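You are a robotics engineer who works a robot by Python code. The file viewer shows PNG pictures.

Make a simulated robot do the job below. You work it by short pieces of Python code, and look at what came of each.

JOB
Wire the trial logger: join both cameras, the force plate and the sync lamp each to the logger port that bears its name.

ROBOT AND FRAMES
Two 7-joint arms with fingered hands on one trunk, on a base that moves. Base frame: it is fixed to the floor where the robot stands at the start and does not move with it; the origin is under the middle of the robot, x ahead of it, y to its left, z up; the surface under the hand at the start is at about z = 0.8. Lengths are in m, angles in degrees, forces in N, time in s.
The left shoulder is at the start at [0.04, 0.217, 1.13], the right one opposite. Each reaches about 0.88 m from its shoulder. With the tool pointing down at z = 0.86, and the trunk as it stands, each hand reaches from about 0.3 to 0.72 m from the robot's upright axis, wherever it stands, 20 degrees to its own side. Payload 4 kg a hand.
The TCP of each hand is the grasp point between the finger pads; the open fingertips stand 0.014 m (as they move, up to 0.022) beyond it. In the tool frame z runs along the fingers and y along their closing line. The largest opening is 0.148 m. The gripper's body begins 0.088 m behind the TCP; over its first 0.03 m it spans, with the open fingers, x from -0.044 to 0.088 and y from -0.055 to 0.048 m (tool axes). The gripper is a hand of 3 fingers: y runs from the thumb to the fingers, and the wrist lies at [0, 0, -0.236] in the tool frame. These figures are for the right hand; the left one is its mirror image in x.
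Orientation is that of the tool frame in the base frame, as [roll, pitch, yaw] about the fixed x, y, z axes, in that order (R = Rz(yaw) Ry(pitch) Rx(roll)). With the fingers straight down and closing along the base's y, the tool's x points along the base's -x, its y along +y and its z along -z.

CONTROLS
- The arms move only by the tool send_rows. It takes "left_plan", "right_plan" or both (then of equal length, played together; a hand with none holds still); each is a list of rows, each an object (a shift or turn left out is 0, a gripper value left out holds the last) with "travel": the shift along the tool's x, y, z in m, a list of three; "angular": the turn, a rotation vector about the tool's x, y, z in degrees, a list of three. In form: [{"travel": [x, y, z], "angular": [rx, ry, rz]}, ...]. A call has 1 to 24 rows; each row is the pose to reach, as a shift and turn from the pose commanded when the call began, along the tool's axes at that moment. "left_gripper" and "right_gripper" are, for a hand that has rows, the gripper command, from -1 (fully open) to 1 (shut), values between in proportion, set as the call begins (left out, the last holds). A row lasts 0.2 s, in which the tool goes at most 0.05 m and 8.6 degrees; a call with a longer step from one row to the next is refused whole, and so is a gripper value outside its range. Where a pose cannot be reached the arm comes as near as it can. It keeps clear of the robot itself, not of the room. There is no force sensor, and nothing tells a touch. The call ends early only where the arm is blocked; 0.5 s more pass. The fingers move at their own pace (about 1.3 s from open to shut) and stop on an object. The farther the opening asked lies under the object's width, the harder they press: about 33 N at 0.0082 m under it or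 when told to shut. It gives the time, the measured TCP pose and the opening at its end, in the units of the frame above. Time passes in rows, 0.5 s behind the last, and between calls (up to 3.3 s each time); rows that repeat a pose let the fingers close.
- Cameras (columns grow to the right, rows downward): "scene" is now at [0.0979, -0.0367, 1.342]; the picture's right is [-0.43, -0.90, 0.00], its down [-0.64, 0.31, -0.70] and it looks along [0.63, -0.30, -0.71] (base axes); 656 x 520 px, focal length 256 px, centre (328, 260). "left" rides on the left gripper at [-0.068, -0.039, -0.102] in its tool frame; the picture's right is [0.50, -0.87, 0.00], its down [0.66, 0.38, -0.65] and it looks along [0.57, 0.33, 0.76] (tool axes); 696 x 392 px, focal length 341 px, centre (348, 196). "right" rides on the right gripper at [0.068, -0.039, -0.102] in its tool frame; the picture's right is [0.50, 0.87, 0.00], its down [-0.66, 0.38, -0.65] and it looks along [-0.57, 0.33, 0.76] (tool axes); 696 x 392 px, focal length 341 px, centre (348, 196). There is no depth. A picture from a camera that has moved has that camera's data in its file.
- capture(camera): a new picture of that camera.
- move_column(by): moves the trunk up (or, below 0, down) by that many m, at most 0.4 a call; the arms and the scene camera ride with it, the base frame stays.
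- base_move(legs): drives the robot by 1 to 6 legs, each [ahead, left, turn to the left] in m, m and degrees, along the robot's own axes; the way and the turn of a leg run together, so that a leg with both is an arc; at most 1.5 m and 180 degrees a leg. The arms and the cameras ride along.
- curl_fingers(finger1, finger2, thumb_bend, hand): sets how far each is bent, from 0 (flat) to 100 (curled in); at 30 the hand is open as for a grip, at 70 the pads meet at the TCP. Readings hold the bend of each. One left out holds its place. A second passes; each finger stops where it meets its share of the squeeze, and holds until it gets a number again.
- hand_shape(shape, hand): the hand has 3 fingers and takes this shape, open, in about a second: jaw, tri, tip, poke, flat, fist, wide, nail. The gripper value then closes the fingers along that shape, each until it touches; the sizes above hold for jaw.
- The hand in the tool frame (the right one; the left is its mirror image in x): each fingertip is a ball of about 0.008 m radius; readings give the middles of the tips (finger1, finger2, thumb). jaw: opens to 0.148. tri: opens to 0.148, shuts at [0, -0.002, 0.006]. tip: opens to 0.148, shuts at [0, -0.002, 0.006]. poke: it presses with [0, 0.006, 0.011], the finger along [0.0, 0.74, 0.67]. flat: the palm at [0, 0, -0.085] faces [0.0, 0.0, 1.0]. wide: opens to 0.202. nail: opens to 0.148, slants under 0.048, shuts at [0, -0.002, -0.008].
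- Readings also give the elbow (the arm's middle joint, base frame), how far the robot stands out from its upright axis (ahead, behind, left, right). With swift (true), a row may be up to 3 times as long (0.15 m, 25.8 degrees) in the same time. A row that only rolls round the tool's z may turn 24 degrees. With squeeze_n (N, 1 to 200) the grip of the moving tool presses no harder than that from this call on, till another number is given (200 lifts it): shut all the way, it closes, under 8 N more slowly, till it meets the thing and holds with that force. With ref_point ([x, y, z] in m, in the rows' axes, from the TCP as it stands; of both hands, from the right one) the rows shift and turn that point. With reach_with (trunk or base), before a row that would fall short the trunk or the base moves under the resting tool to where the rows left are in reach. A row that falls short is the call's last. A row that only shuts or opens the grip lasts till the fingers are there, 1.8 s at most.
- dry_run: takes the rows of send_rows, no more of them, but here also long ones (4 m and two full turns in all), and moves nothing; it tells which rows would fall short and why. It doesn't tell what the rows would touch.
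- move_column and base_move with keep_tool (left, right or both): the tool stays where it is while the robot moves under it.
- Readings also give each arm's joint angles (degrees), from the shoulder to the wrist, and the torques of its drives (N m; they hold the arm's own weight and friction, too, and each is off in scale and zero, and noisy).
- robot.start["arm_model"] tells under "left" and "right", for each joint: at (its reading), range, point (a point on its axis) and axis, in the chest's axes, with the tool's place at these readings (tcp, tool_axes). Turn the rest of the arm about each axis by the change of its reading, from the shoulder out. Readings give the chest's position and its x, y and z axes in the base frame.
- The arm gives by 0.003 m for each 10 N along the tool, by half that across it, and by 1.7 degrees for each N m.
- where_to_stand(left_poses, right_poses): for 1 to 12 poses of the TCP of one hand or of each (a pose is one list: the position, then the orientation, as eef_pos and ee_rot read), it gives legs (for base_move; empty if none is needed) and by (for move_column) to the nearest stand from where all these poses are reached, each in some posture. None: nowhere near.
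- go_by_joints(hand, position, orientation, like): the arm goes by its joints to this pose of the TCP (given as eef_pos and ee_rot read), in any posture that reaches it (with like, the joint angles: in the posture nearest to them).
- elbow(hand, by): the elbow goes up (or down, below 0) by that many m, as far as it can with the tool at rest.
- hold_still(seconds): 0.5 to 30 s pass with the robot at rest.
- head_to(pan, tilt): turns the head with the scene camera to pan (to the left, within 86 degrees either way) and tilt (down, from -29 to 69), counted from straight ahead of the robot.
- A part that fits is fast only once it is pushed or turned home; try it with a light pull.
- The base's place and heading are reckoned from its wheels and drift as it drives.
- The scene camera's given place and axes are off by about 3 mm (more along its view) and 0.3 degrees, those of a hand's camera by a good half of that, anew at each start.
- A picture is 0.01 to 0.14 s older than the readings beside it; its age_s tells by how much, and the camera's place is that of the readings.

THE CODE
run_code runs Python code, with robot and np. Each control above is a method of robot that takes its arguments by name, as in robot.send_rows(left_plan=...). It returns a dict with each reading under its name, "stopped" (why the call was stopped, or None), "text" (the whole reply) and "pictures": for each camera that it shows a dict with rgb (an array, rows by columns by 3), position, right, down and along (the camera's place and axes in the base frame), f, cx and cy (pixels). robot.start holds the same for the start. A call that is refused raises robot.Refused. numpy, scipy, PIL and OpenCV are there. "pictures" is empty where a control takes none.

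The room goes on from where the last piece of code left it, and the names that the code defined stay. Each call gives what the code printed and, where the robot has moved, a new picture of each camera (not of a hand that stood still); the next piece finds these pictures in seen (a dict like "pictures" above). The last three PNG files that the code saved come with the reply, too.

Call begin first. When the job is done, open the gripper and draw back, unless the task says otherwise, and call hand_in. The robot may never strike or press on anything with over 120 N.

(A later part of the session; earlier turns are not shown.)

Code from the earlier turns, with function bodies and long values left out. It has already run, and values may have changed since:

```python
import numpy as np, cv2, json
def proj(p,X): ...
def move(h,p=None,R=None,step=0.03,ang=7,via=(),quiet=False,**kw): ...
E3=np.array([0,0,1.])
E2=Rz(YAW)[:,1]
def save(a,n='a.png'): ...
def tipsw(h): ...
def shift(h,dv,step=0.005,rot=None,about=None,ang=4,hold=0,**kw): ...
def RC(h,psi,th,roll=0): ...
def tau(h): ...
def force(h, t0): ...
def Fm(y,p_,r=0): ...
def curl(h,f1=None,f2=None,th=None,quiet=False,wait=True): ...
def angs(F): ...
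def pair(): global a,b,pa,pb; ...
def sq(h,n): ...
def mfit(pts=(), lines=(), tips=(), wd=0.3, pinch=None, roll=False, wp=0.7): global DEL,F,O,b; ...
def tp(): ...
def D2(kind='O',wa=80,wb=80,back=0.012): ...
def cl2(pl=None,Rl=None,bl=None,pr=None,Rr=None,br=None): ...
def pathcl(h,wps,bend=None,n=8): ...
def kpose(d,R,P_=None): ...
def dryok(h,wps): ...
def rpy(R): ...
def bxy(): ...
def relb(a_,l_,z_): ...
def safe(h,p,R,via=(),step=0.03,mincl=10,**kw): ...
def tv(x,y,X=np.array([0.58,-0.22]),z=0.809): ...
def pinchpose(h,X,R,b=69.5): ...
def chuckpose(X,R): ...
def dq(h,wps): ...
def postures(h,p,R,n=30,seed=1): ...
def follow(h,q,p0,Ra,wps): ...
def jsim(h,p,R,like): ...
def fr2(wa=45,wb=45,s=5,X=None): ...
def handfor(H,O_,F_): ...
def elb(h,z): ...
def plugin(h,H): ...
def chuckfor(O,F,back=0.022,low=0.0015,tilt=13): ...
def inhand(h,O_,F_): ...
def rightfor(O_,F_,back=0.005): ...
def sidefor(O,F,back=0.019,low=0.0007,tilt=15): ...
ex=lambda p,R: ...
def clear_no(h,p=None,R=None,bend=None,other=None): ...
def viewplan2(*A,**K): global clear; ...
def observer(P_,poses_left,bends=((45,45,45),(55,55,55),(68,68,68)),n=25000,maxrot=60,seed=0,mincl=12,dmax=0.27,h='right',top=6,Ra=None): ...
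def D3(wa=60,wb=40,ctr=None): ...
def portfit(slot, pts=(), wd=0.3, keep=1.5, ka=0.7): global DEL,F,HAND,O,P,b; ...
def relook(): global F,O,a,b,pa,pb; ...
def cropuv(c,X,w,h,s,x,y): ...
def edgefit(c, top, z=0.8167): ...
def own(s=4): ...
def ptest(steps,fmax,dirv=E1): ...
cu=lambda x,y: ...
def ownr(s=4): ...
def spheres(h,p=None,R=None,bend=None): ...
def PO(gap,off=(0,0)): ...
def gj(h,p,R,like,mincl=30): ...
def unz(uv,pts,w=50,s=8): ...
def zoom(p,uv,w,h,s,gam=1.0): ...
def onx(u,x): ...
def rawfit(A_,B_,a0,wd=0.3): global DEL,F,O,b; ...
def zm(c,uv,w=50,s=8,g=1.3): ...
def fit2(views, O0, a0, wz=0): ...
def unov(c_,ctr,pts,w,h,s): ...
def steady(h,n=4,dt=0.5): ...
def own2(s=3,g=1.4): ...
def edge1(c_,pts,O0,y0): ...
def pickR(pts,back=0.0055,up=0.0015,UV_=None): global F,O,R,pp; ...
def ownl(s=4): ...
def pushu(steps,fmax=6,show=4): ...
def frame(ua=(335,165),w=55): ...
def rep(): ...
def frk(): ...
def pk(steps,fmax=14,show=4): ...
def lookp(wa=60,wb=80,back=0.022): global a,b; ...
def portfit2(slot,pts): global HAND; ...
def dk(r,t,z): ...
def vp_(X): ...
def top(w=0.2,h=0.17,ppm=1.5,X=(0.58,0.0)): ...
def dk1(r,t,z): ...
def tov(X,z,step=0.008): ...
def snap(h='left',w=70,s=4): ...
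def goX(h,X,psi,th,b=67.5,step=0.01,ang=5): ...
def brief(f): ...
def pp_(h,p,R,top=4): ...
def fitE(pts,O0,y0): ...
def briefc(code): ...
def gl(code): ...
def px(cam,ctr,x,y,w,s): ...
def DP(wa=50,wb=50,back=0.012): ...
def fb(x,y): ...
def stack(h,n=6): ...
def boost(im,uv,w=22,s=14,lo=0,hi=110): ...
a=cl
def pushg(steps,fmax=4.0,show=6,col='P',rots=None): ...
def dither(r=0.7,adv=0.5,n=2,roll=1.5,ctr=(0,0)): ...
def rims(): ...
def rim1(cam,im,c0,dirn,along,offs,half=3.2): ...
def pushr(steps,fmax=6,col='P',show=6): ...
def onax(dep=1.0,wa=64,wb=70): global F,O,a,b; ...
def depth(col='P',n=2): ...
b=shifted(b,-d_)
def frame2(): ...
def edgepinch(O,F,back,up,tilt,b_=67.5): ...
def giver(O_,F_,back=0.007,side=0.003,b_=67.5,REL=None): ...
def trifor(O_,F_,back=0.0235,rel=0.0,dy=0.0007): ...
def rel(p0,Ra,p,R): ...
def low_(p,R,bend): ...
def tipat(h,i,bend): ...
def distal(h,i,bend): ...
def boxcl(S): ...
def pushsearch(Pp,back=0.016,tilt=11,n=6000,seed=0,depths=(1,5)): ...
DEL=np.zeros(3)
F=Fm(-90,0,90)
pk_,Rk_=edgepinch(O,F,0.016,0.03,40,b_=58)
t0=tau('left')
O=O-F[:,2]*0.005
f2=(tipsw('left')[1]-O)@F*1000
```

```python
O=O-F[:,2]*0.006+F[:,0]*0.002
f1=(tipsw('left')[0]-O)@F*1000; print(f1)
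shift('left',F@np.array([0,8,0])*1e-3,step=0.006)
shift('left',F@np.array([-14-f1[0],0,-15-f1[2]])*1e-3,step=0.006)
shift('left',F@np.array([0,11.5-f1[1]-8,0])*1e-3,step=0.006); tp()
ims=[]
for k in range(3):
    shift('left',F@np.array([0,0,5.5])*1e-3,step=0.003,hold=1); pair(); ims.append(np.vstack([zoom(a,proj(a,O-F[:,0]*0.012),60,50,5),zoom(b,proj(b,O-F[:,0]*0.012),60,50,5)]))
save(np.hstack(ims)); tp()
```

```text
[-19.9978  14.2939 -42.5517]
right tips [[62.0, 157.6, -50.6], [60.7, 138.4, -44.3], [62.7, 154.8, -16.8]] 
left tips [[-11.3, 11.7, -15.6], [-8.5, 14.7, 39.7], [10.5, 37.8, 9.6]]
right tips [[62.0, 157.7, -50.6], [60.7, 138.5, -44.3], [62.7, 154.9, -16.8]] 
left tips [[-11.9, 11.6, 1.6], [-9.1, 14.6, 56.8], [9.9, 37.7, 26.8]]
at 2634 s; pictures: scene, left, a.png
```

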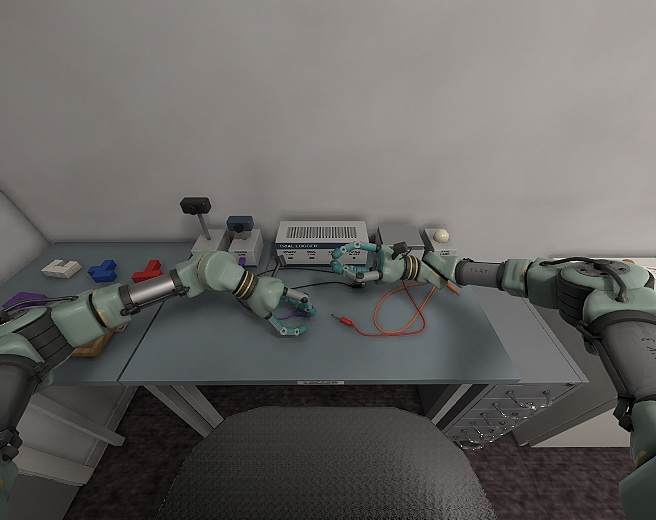

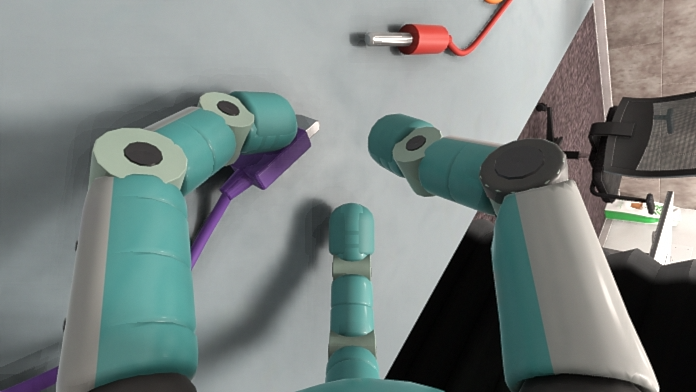

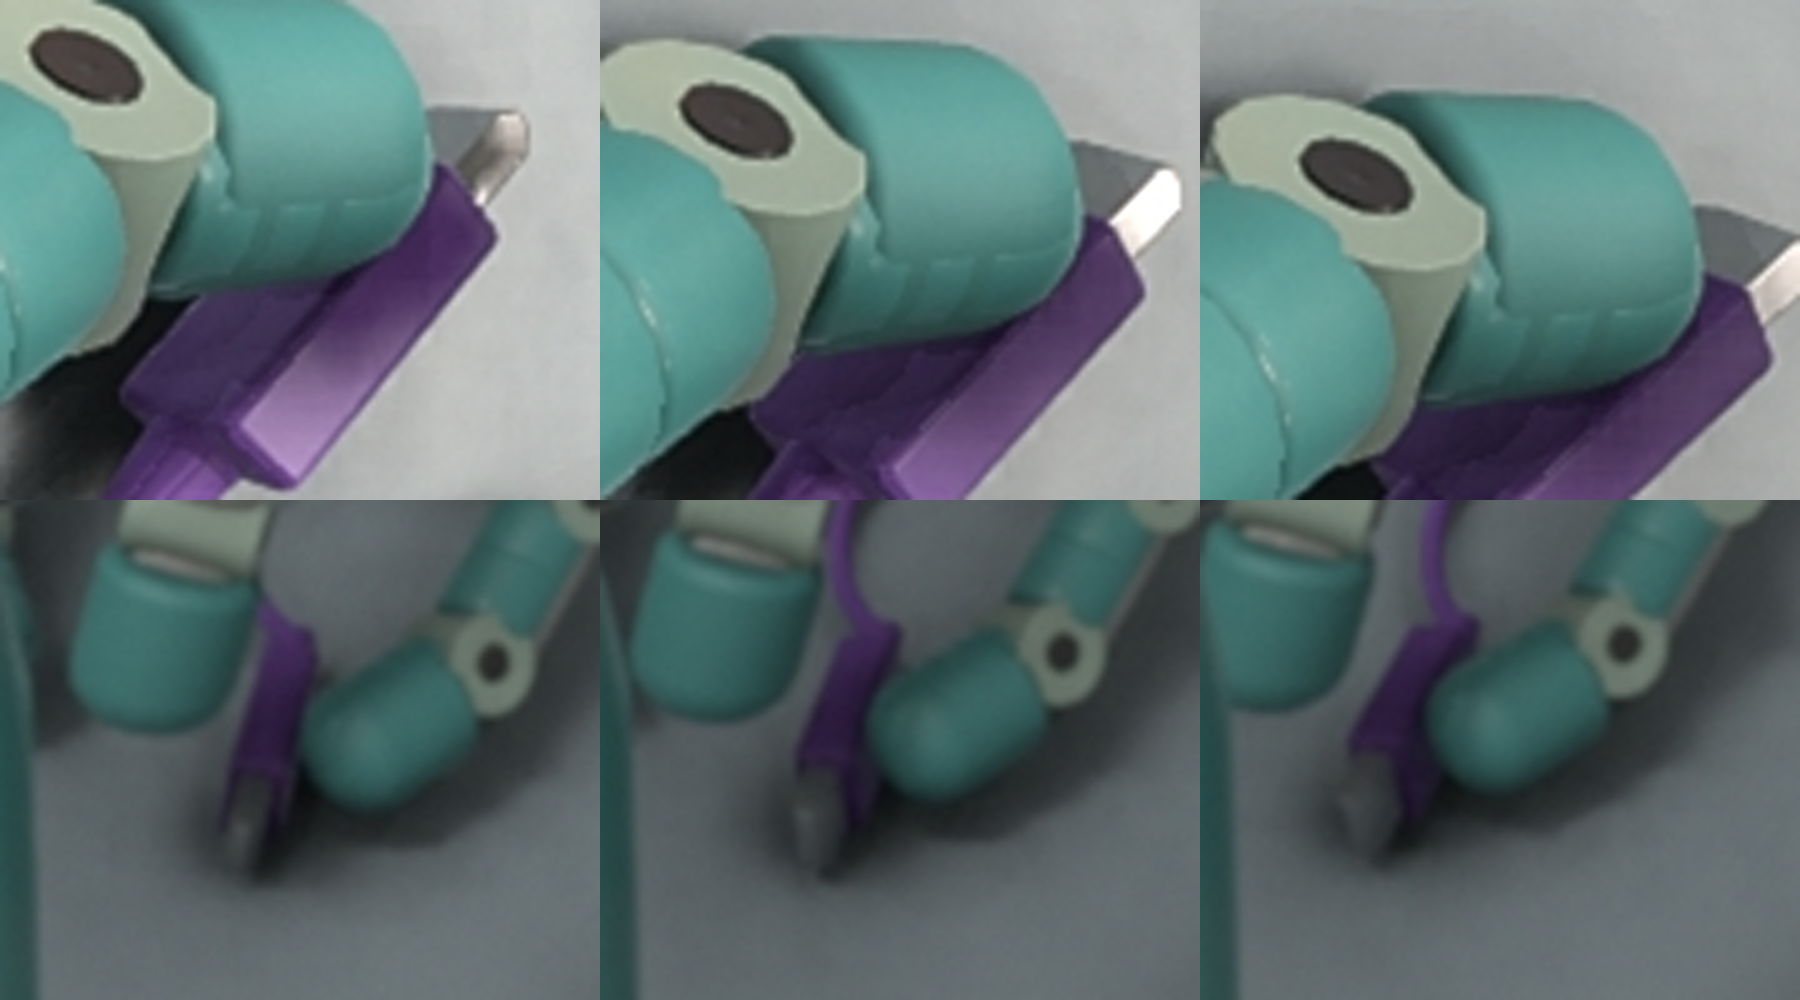

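```python
ims=[]
for d_ in ((0,-1,4),(0,-1.5,4),(0,10,0)):
    shift('left',F@np.array(d_)*1e-3,step=0.003,hold=1); pair(); ims.append(np.vstack([zoom(a,proj(a,O-F[:,0]*0.012+F[:,2]*0.015),60,50,5),zoom(b,proj(b,O-F[:,0]*0.012+F[:,2]*0.015),60,50,5)]))
save(np.hstack(ims)); tp()
```

```text
right tips [[62.0, 157.7, -50.6], [60.7, 138.5, -44.3], [62.7, 154.9, -16.8]] 
left tips [[-14.0, 19.7, 8.6], [-11.1, 22.6, 63.8], [7.8, 45.8, 33.8]]
at 2640 s; pictures: scene, left, a.png
```

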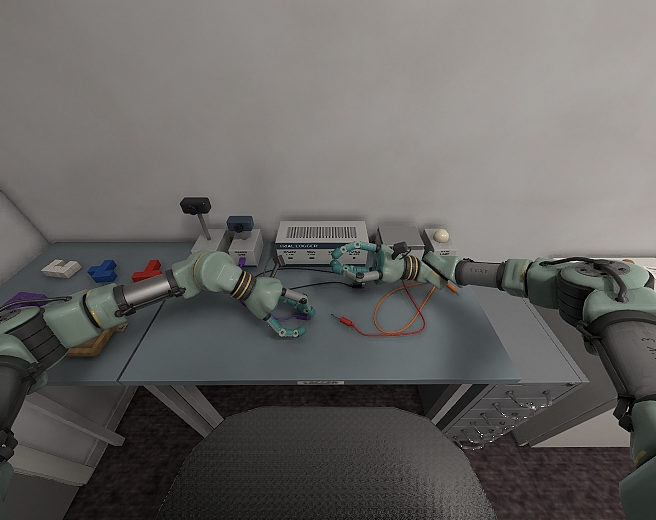

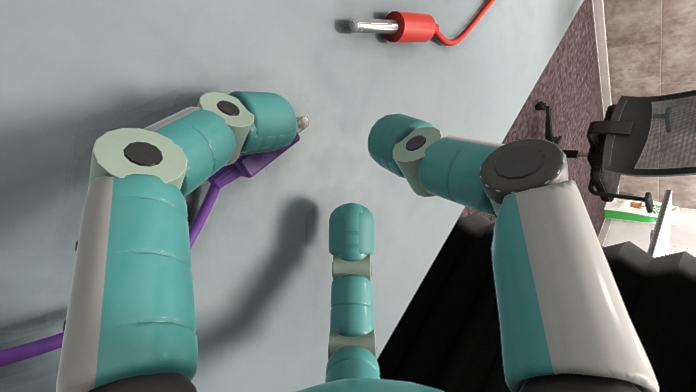

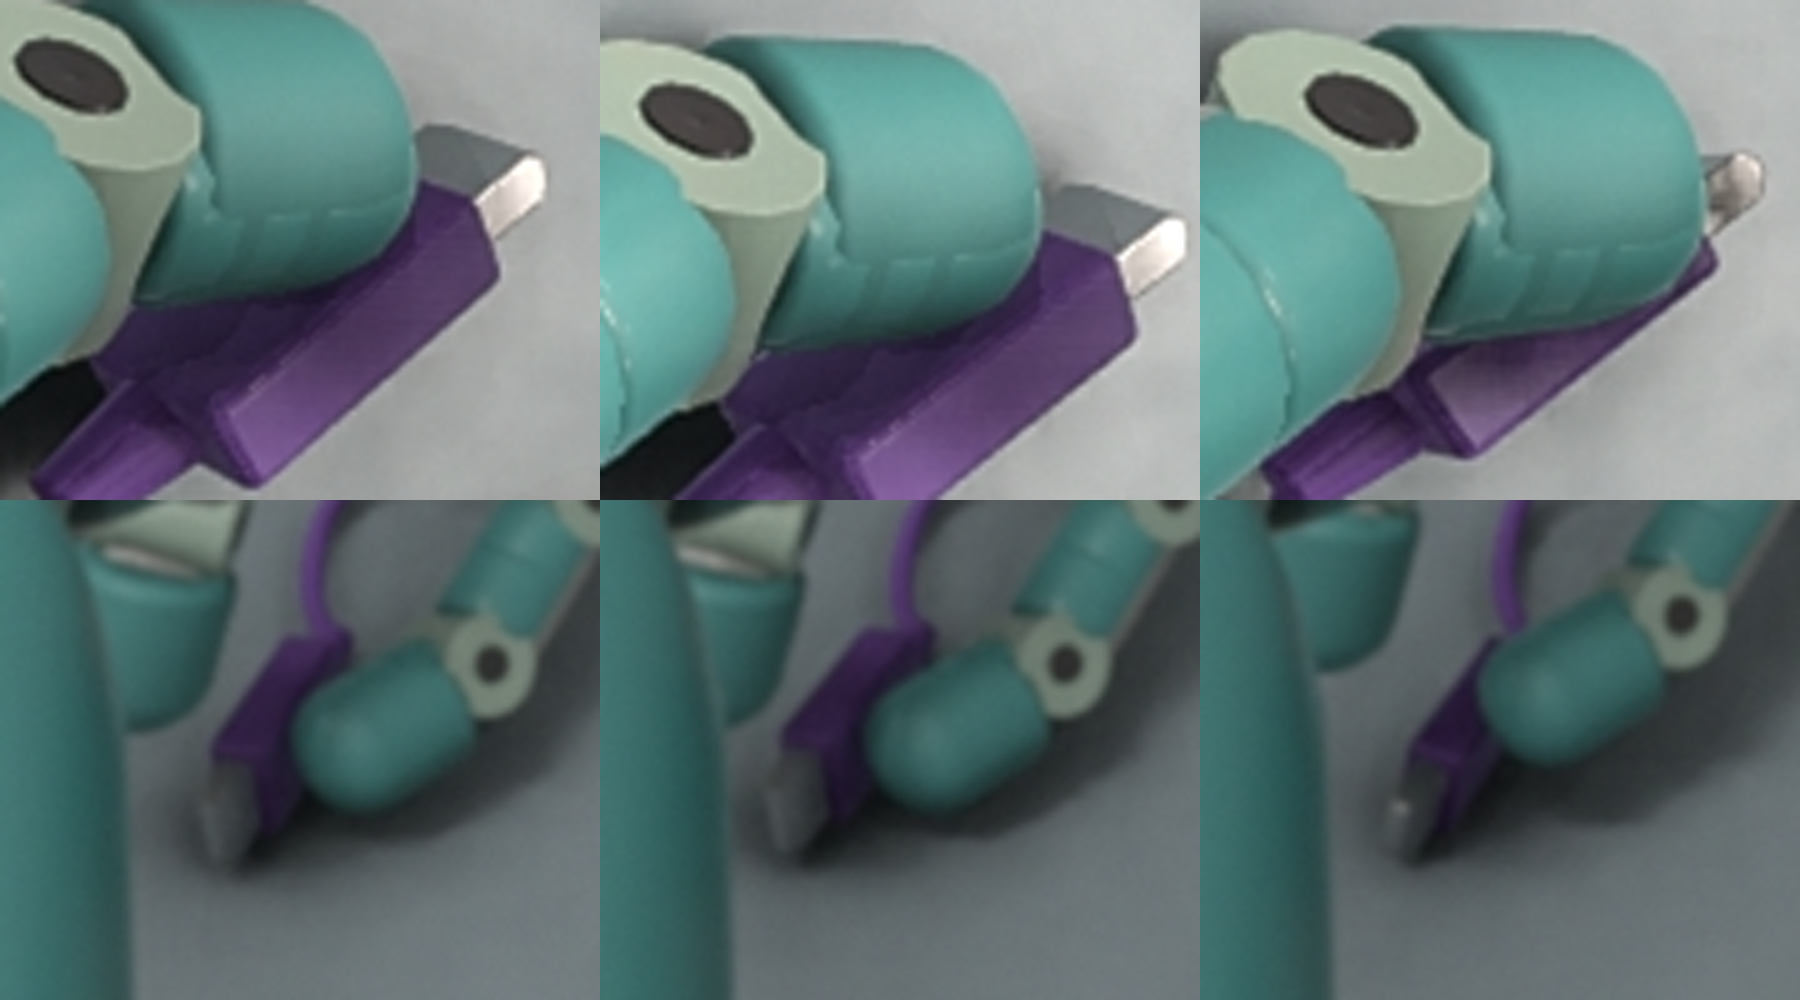

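```python
shift('left',F@np.array([0,10,-24])*1e-3,step=0.006)
O=O+F[:,2]*0.013; F=Fm(-100,0,90)
pair(); D2('U',64,40,0.014)
```

```text
at 2642 s; pictures: scene, left, a.png
```

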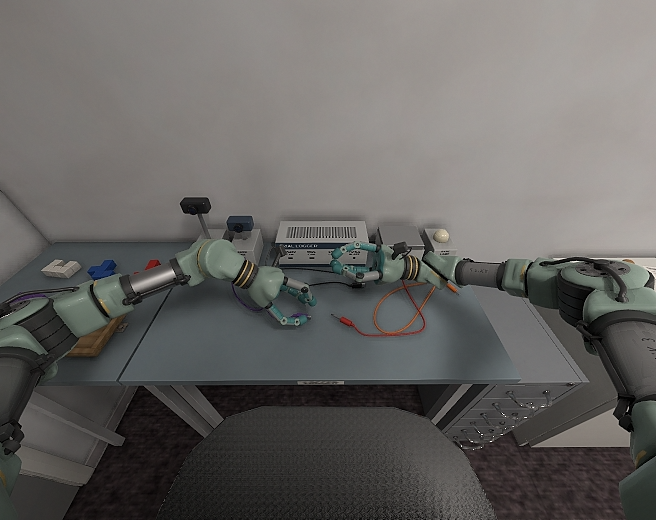

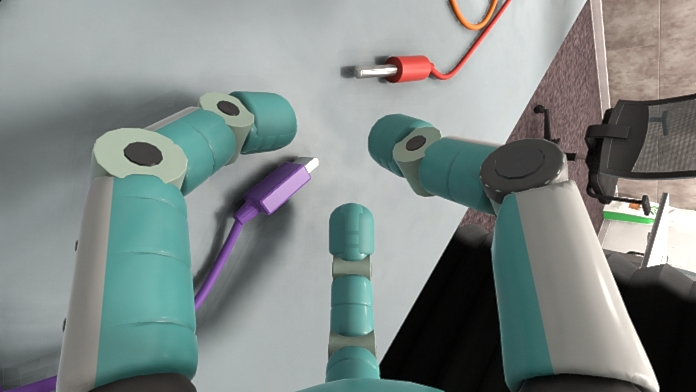

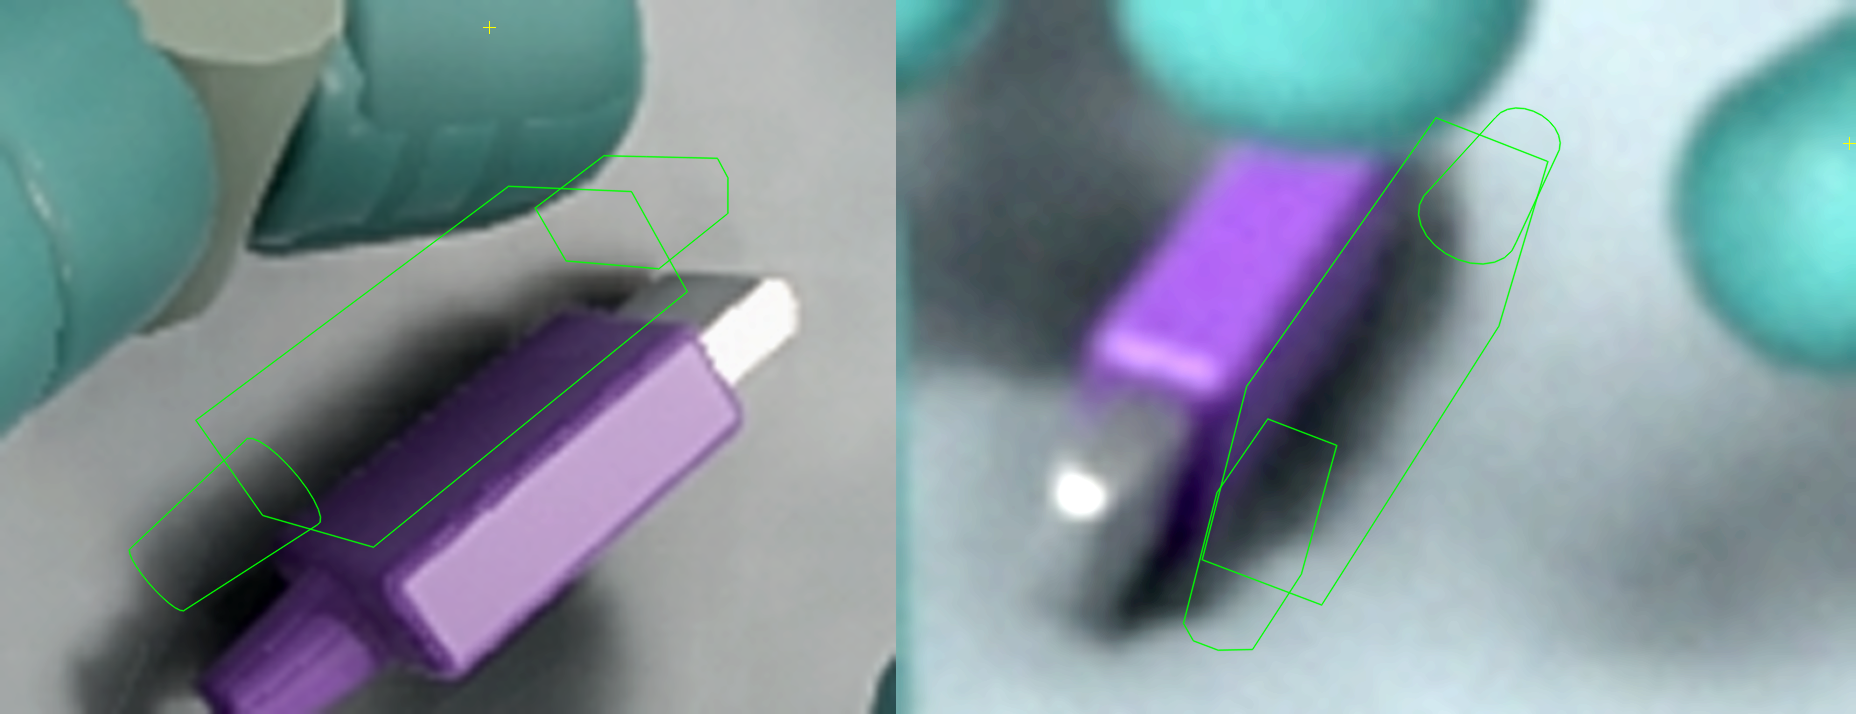

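```python
mfit(pts=[(692,335,(-0.2,7.5,-3.5)),(743,418,(-0.2,7.5,3.5)),(395,583,(-27.8,7.5,-3.5)),(457,675,(-27.8,7.5,3.5)),(275,550,(-27.8,-7.5,-3.5)),(570,310,(-0.2,-7.5,-3.5)),
 (1095,345,(-0.2,7.5,3.5)),(1225,388,(-0.2,7.5,-3.5)),(1235,145,(-27.8,7.5,3.5)),(1380,160,(-27.8,7.5,-3.5))],roll=True)
print(O); F=Fm(angs(F)[0],0,90)
f2=(tipsw('left')[1]-O)@F*1000
shift('left',F@np.array([-13-f2[0],0,1.0-f2[2]])*1e-3,step=0.005); t0=tau('left')
f2=(tipsw('left')[1]-O)@F*1000; print(f2)
shift('left',F@np.array([0,14.5-f2[1],0])*1e-3,step=0.003,hold=1); print(np.round(force('left',t0),1))
ims=[]
for d_ in ((0,0,0),(0,-0.5,-5),(0,-2,-5),(0,-2.5,-3)):
    shift('left',F@np.array(d_)*1e-3,step=0.003,hold=1); pair(); print(np.round(force('left',t0),1)); ims.append(np.vstack([zoom(a,proj(a,O-F[:,0]*0.012-F[:,2]*0.005),56,50,4),zoom(b,proj(b,O-F[:,0]*0.012-F[:,2]*0.005),56,50,4)]))
save(np.hstack(ims)); tp()
```

```text
d [-1.5 -1.5  2.1] dO [-10.6   2.1  -2.1] ypr [-97.1   3.4  94.1] res [-0.1  0.2 -0.9 -0.7 -0.6  2.1 -1.5 -0.3  2.1 -0.6  1.2 -0.9 -0.   2.  -1.6  1.   2.7 -2.2 -1.  -1.1]
right tips [[73.7, 153.8, -80.8], [71.0, 134.9, -74.1], [76.9, 151.1, -47.2]] 
left tips [[-11.6, 31.4, -38.1], [-3.8, 34.4, 16.7], [14.8, 55.3, -15.1]]
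[ 0.4993 -0.1609  0.8037]
[-11.9314  34.5496   1.8119]
[-0.7  0.8  7.2]
[-0.1 -1.4  4.8]
[-0.2 -0.1  5. ]
[-0.3  0.7  6.3]
[0.4 0.1 5.6]
right tips [[64.2, 163.4, -69.4], [62.7, 143.9, -64.2], [67.7, 158.5, -36.1]] 
left tips [[-20.6, 10.4, -67.9], [-6.1, 20.3, -9.9], [4.4, 34.4, -43.5]]
at 2654 s; pictures: scene, left, a.png
```

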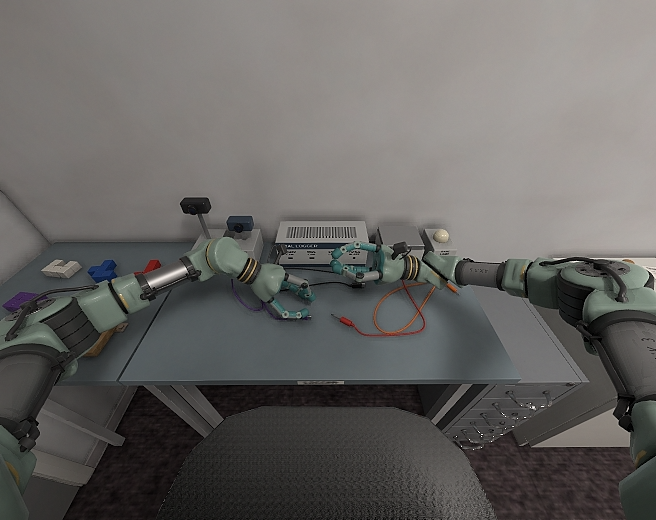

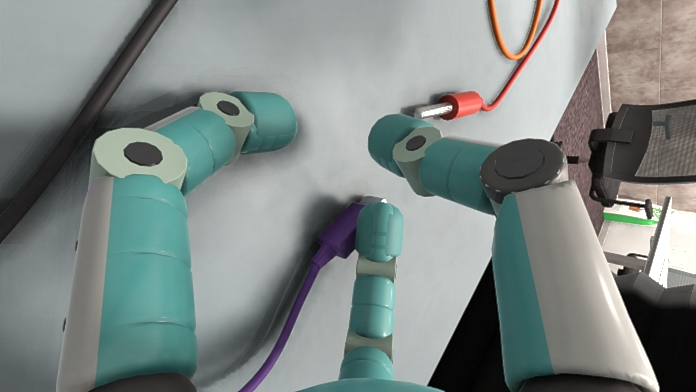

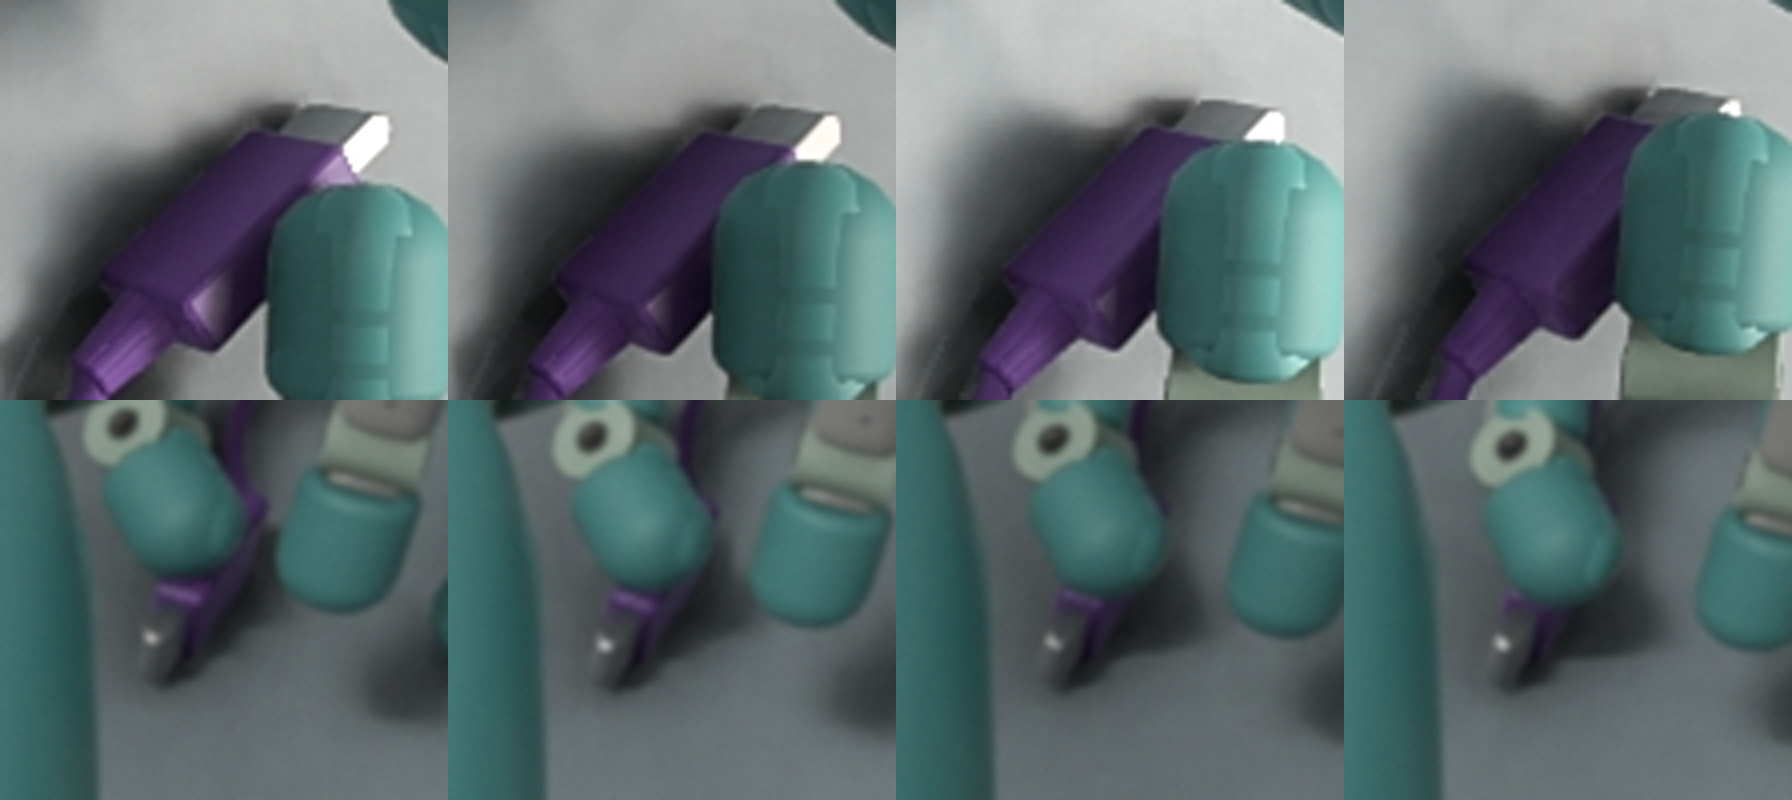

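```python
shift('left',E3*0.02,step=0.004); shift('left',E3*0.03+E2*0.05,step=0.015)
O=O-F[:,2]*0.011+E3*0.004
pair(); D2('U',50,40,0.014); brief(pickR); brief(fitE); brief(zm)
```

```text
pickR (pts, back=0.0055, up=0.0015, UV_=None)
  edge1 cr zip unz UV pts get_iter p build_list get_iter for_iter ->('p', 'p') to_bool pop_jump_i p jump_forwa (0, 0) list_appen jump_backw end_for ->p (2) TOPX (2) get_iter u X_ build_list get_iter for_iter unpack_seq ->('u', 'X_') pts TOPX .index X_ (1) [] to_bool pop_jump_i jump_backw ('u', 'X_') build_tupl list_appen jump_backw end_for ->X_ ->u O angs F (1) 0 [] (4) unpack_seq ->O ->F
  RC 'right' angs F (1) 0 [] 180 + 48 (3) ->R pinchpose 'right' O F None None build_slic 0 build_tupl [] back * - E3 up * + R 67.5 (4) ->pp
  curl 'right' 64.5 64.5 True ('quiet',) (4)
  move 'right' pp build_list (0, 0, 0.01) list_exten + R 0.005 True ('step', 'quiet') (5) move 'right' pp R 0.004 ('step',) (4)
  ownr 3 (1) build_list ->ims
  (67, 68.3, 69.5) get_iter for_iter ->n
  curl 'right' ('n', 'n') (3) jump_backw
  end_for
  ims .append ownr 3 (1) (1) shift 'right' build_list (0, 0, 0.02) list_exten 0.004 ('step',) (3) ims .append ownr 3 (1) (1) steady 'right' 2 (2)
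  save np .hstack ims (1) (1) return_con
  ->p reraise ->X_ ->u reraise
fitE (pts, O0, y0)
  zip pts TOPX (2) get_iter p X_ build_list get_iter for_iter unpack_seq ->('p', 'X_') p pop_jump_i jump_backw unz UV p build_list (2) 0 [] X_ build_tupl list_appen jump_backw end_for ->L ->p ->X_
  edge1 cr ('L', 'O0') y0 (4) return_val
  ->X_ ->p reraise
zm (c, uv, w=50, s=8, g=1.3)
  np .clip zoom ('c', 'uv') ('w', 'w') s (5) g * 0 255 (3) .astype np .uint8 (1) return_val
at 2658 s; pictures: scene, left, a.png
```

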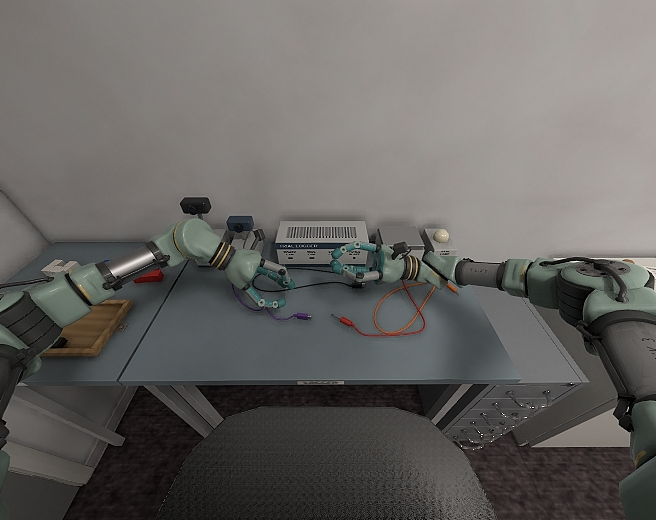

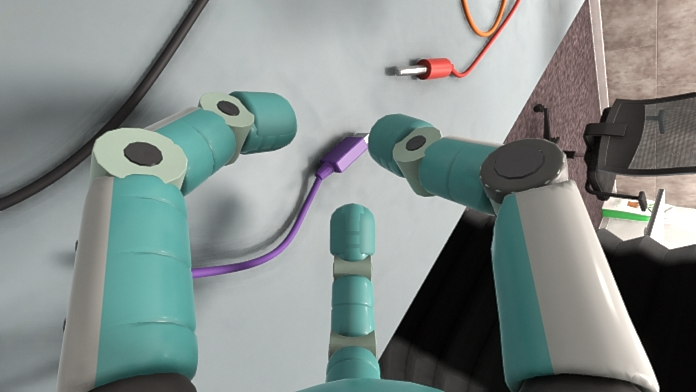

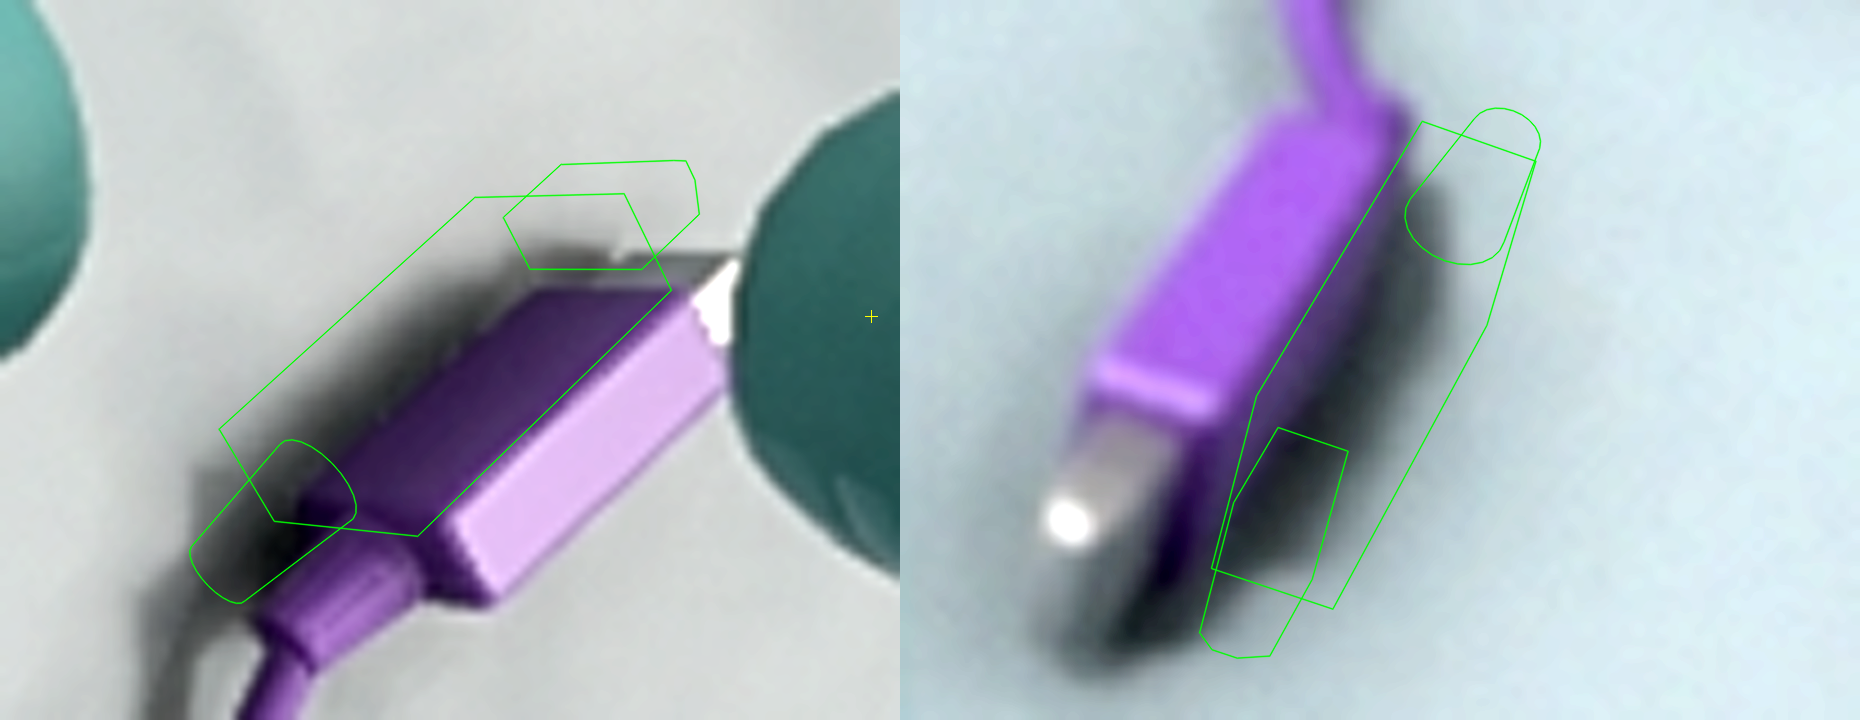

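```python
O=np.array([0.4995,-0.161,0.806]); F=Fm(-98,0,90)
mfit(pts=[(688,293,(-0.2,7.5,-3.5)),(448,517,(-27.8,7.5,-3.5)),(497,603,(-27.8,7.5,3.5)),(300,495,(-27.8,-7.5,-3.5)),(540,290,(-0.2,-7.5,-3.5)),(285,648,(-38,0,0)),
 (1093,370,(-0.2,7.5,3.5)),(1222,410,(-0.2,7.5,-3.5)),(1265,115,(-27.8,7.5,3.5))],roll=True)
print(O); O=O-DEL; O[2]=0.8088; F=Fm(angs(F)[0],0,90); DEL=np.zeros(3)
Rp=RC('right',angs(F)[0]+180,48); pp0=pinchpose('right',O-F[:,0]*0.008+E3*0.0025,Rp,67.5)
pp_('right',pp0+E3*0.04,Rp,5)
Oh=relb(0.55,0.04,0.888); Fh=Fm(-72,0,0)
pl,Rl=sidefor(Oh,Fh,0.0165,0.0005,12); pls=pl-Rl[:,2]*0.09+E3*0.04
pp_('left',pls,Rl,5)
print(cl2(pls,Rl,(58,58,52),pp0+E3*0.04,Rp,(62,62,20)),cl2(pls,Rl,(58,58,52),pp0,Rp,(62,62,20)))
pr,Rr=giver(Oh,Fh); pp_('right',pr,Rr,5)
```

```text
d [ 0.4 -1.3 -0. ] dO [ 1.4 -2.8  0.6] ypr [-98.   -0.6  93.1] res [ 0.1 -0.4 -0.5  0.7 -1.4  0.3  0.3  0.8  0.4 -1.1  1.2 -0.4  0.2  0.6 -1.3  0.2  1.3 -0.8]
right tips [[59.9, 156.9, -77.7], [58.7, 137.7, -71.3], [63.9, 153.9, -44.2]] 
left tips [[-74.5, 51.2, -62.2], [-66.7, 53.2, -7.2], [-49.4, 76.5, -39.3]]
[ 0.5009 -0.1638  0.8066]
    right [72, 30, -87, 102, -107, 47, -28] 42 [ 0.33 -0.57  1.04]
    right [99, 22, -128, 102, 126, -9, 147] 19 [ 0.36 -0.53  1.18]
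    right [100, 21, -130, 102, -47, 8, -48] 17 [ 0.36 -0.52  1.18]
    right [107, 15, -141, 102, -121, -10, 41] 6 [ 0.37 -0.49  1.22]
    right [31, -16, -2, 102, 98, -149, -172] 0 [ 0.24 -0.3   0.85]
    left [38, 54, -40, 105, -69, 49, -73] 39 [0.25 0.32 0.97]
    left [36, 53, -37, 105, 135, -51, 135] 29 [0.25 0.31 0.96]
    left [98, 58, -128, 105, -141, -35, 56] 19 [0.31 0.32 1.15]
    left [108, -5, 145, 105, 48, 142, 139] 2 [0.42 0.   1.23]
    left [-66, 136, 21, 105, -105, -54, 36] 0 [0.35 0.27 1.22]
(np.float64(2.7), 23, 35) (np.float64(34.4), 23, 34)
    right [57, 35, -92, 102, -77, -20, -123] 42 [ 0.27 -0.6   0.97]
    right [39, 32, -64, 102, -110, 3, -113] 42 [ 0.22 -0.57  0.89]
    right [48, 35, -78, 102, 97, 9, 43] 42 [ 0.25 -0.59  0.93]
    right [39, 32, -64, 102, 69, -3, 70] 42 [ 0.22 -0.57  0.9 ]
    right [15, -22, 14, 102, -149, 95, 172] 0 [ 0.15 -0.27  0.82]
at 2658 s; pictures: none, as the robot has not moved
```

```python
sq('left',8); curl('left',58,58,52,quiet=True)
pls=pl-Rl[:,2]*0.13+E3*0.04
move('left',pls+E3*0.01,None,step=0.02)
gj('left',pls,Rl,[70.9,46.4,-97.5,102.4,23.8,18.1,-144.1])
sq('right',12); curl('right',62,62,20,quiet=True)
gj('right',pp0+E3*0.075,Rp,[80,33,-85,97,-93,53,-40],mincl=20)
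```

```text
left at [ 0.5208 -0.0299  0.9747] err mm [-0.7  0.9 -0.1] deg [-0.  -0.1  0.1] q [76.0, 57.0, -70.8, 96.6, -79.3, 80.1, -80.2]
target q [ 44.  63. -51. 104. -52.  46. -85.] 0.0 min clear {'desk': 132, 'WChead': 133, 'other': 150} elbow z 1.017
left [ 0.5222 -0.0308  0.9647] [43.4, 63.8, -50.5, 105.0, -52.0, 46.1, -85.0] [0.232, 0.3464, 1.0229] None
target q [  76.   30.  -86.  103. -106.   49.  -27.] 0.0 min clear {'desk': 70, 'FP': 98, 'other': 39, 'L1': 48} elbow z 1.061
right [ 0.5044 -0.1525  0.8952] [75.6, 30.2, -85.7, 104.3, -106.3, 49.5, -25.9] [0.3286, -0.5727, 1.0596] None
at 2671 s; pictures: scene, right, left
```

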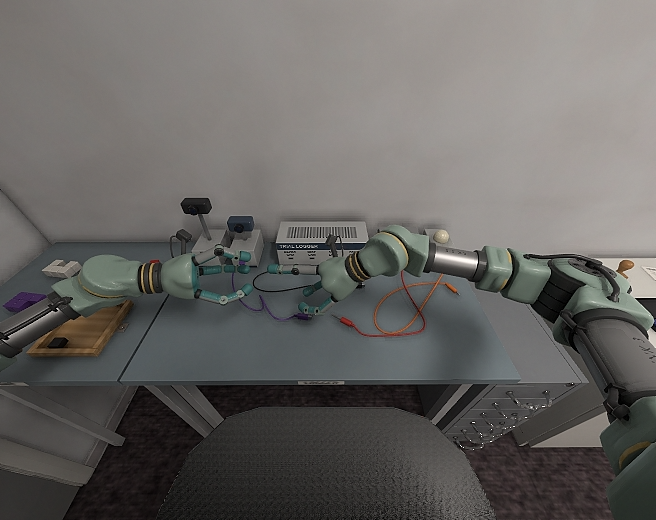

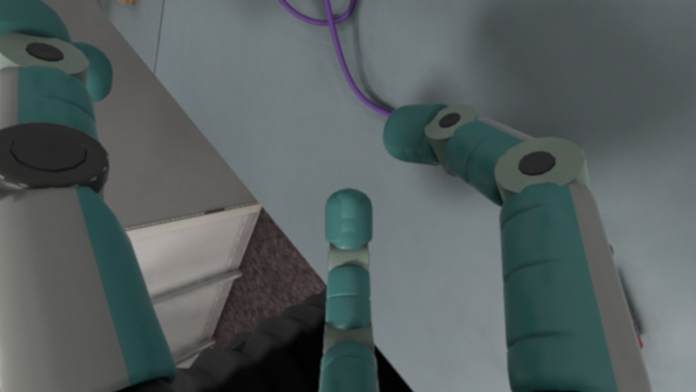

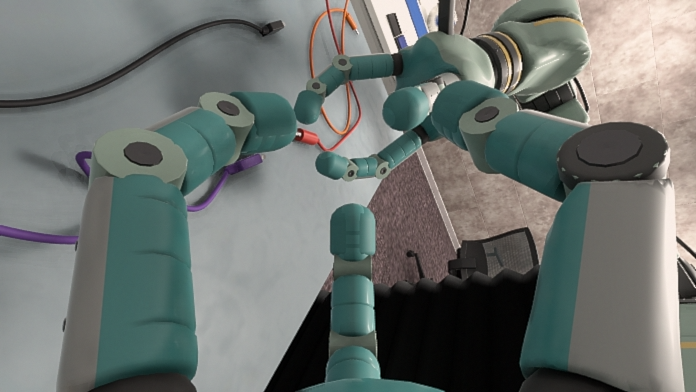

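```python
move('right',pp0-Rp[:,2]*0.022+E3*0.004,Rp,step=0.012)
pair(); tp(); D2('U',36,56,0.014)
```

```text
right at [ 0.4993 -0.1705  0.8369] err mm [-1.  -1.2 -1.8] deg [-0.3  0.2  0.1] q [69.8, 31.8, -87.4, 102.2, -106.9, 45.7, -30.4]
right tips [[13.1, 17.3, -18.7], [12.7, 17.7, 20.3], [-55.6, 106.0, 1.3]] 
left tips [[-142.3, 139.0, -13.9], [-117.6, 138.2, 35.7], [-119.2, 194.9, 4.9]]
at 2674 s; pictures: scene, right, a.png
```

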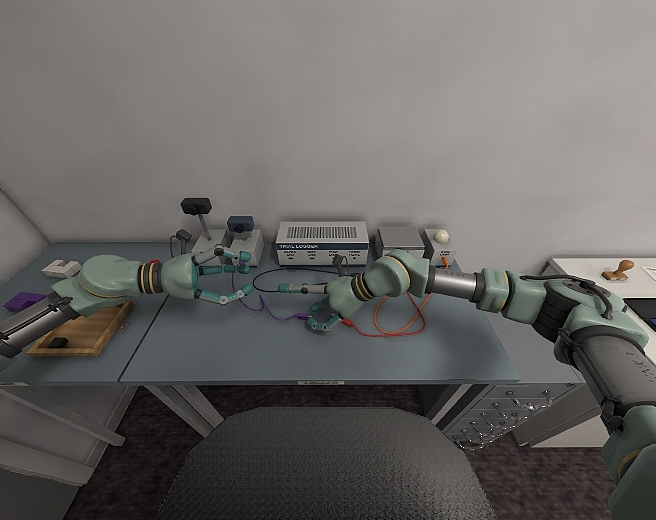

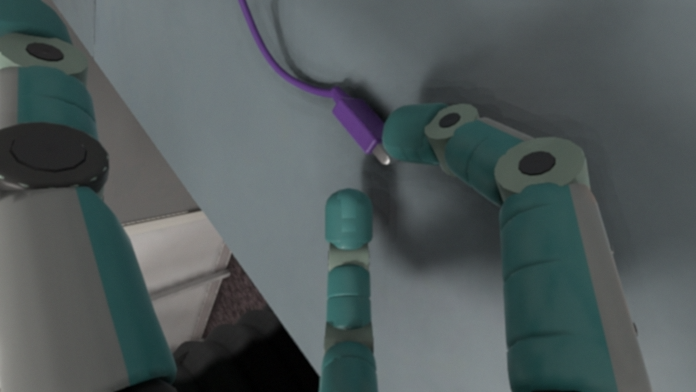

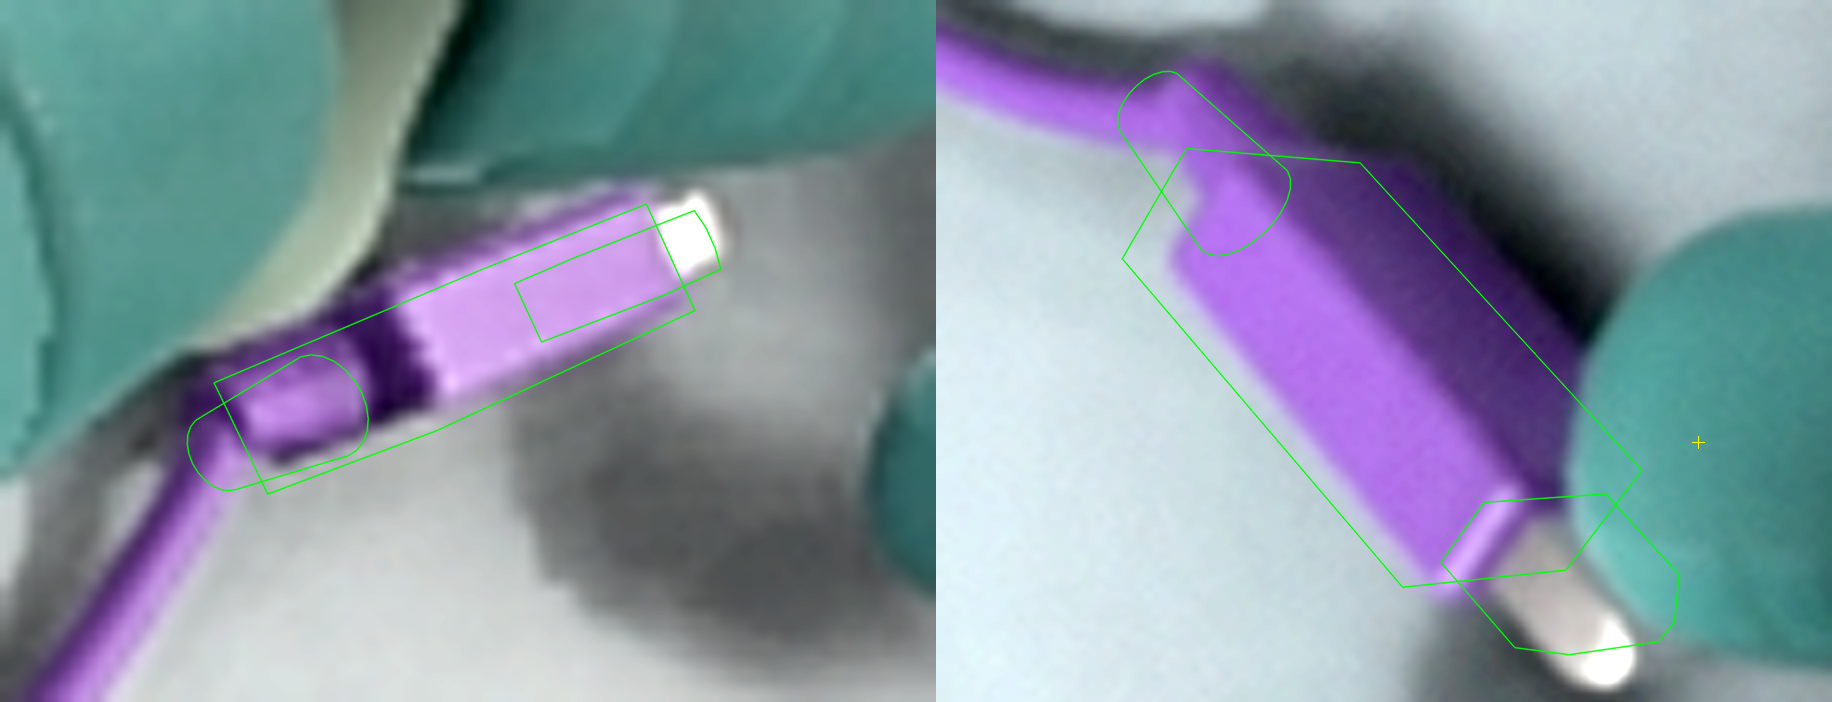

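```python
mfit(pts=[(650,192,(-0.2,7.5,-3.5)),(688,293,(-0.2,7.5,3.5)),(392,293,(-27.8,7.5,-3.5)),(440,393,(-27.8,7.5,3.5)),(215,425,(-38,0,0)),
 (1522,495,(-0.2,7.5,-3.5)),(1447,592,(-0.2,7.5,3.5)),(1240,170,(-27.8,7.5,-3.5)),(1172,262,(-27.8,7.5,3.5)),(1410,160,(-27.8,-7.5,-3.5)),(1180,95,(-38,0,0))],roll=True)
print(O-DEL,DEL); F=Fm(angs(F)[0],0,90)
Rp=RC('right',angs(F)[0]+180,48); pp0=pinchpose('right',O-DEL-F[:,0]*0.0085+E3*0.002,Rp,67.5)
curl('right',64.3,64.3); t0=tau('right')
move('right',pp0-Rp[:,2]*0.008+E3*0.003,Rp,step=0.005); move('right',pp0,Rp,step=0.003); print(np.round(force('right',t0),1))
pair(); tp(); D2('U',36,56,0.014)
```

```text
d [-0.2  0.8 -0.1] dO [ 0.9 -2.  -0.4] ypr [-99.   -0.3  93.3] res [ 0.1  0.2 -0.  -0.2 -0.   0.3 -0.6  0.4  0.5 -0.7 -0.2  0.6  0.9 -0.1 -1.3 -0.9  0.4 -0.5 -1.5  0.4  1.6  0.5]
right tips [[10.2, 16.6, -18.2], [10.5, 19.2, 20.7], [-58.6, 106.0, -2.0]] 
left tips [[-145.0, 137.9, -17.9], [-119.4, 140.0, 31.2], [-121.8, 194.8, -2.7]]
[ 0.5033 -0.1637  0.8085] [-0.0002  0.0008 -0.0001]
bend [64.0, 64.0, 24.0] tips [[15.7, 8.6, 6.7], [-17.0, 9.8, 5.3], [0.1, -100.1, -3.0]]
right at [ 0.5055 -0.162   0.8278] err mm [ 1.6 -0.5  0.3] deg [ 0.   0.2 -0.1] q [68.6, 30.3, -87.5, 100.7, -109.1, 44.4, -28.1]
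right at [ 0.5039 -0.1559  0.8194] err mm [-1.4 -0.2  0.2] deg [-0.1 -0.3 -0. ] q [67.7, 29.3, -87.9, 99.9, -110.5, 43.7, -27.5]
[-0.4 -1.   2.4]
right tips [[-6.8, 1.1, -15.5], [-8.4, 1.1, 17.4], [-73.1, 87.6, 2.2]] 
left tips [[-144.2, 139.5, -9.9], [-118.5, 138.7, 39.4], [-120.7, 195.4, 8.6]]
at 2679 s; pictures: scene, right, a.png
```

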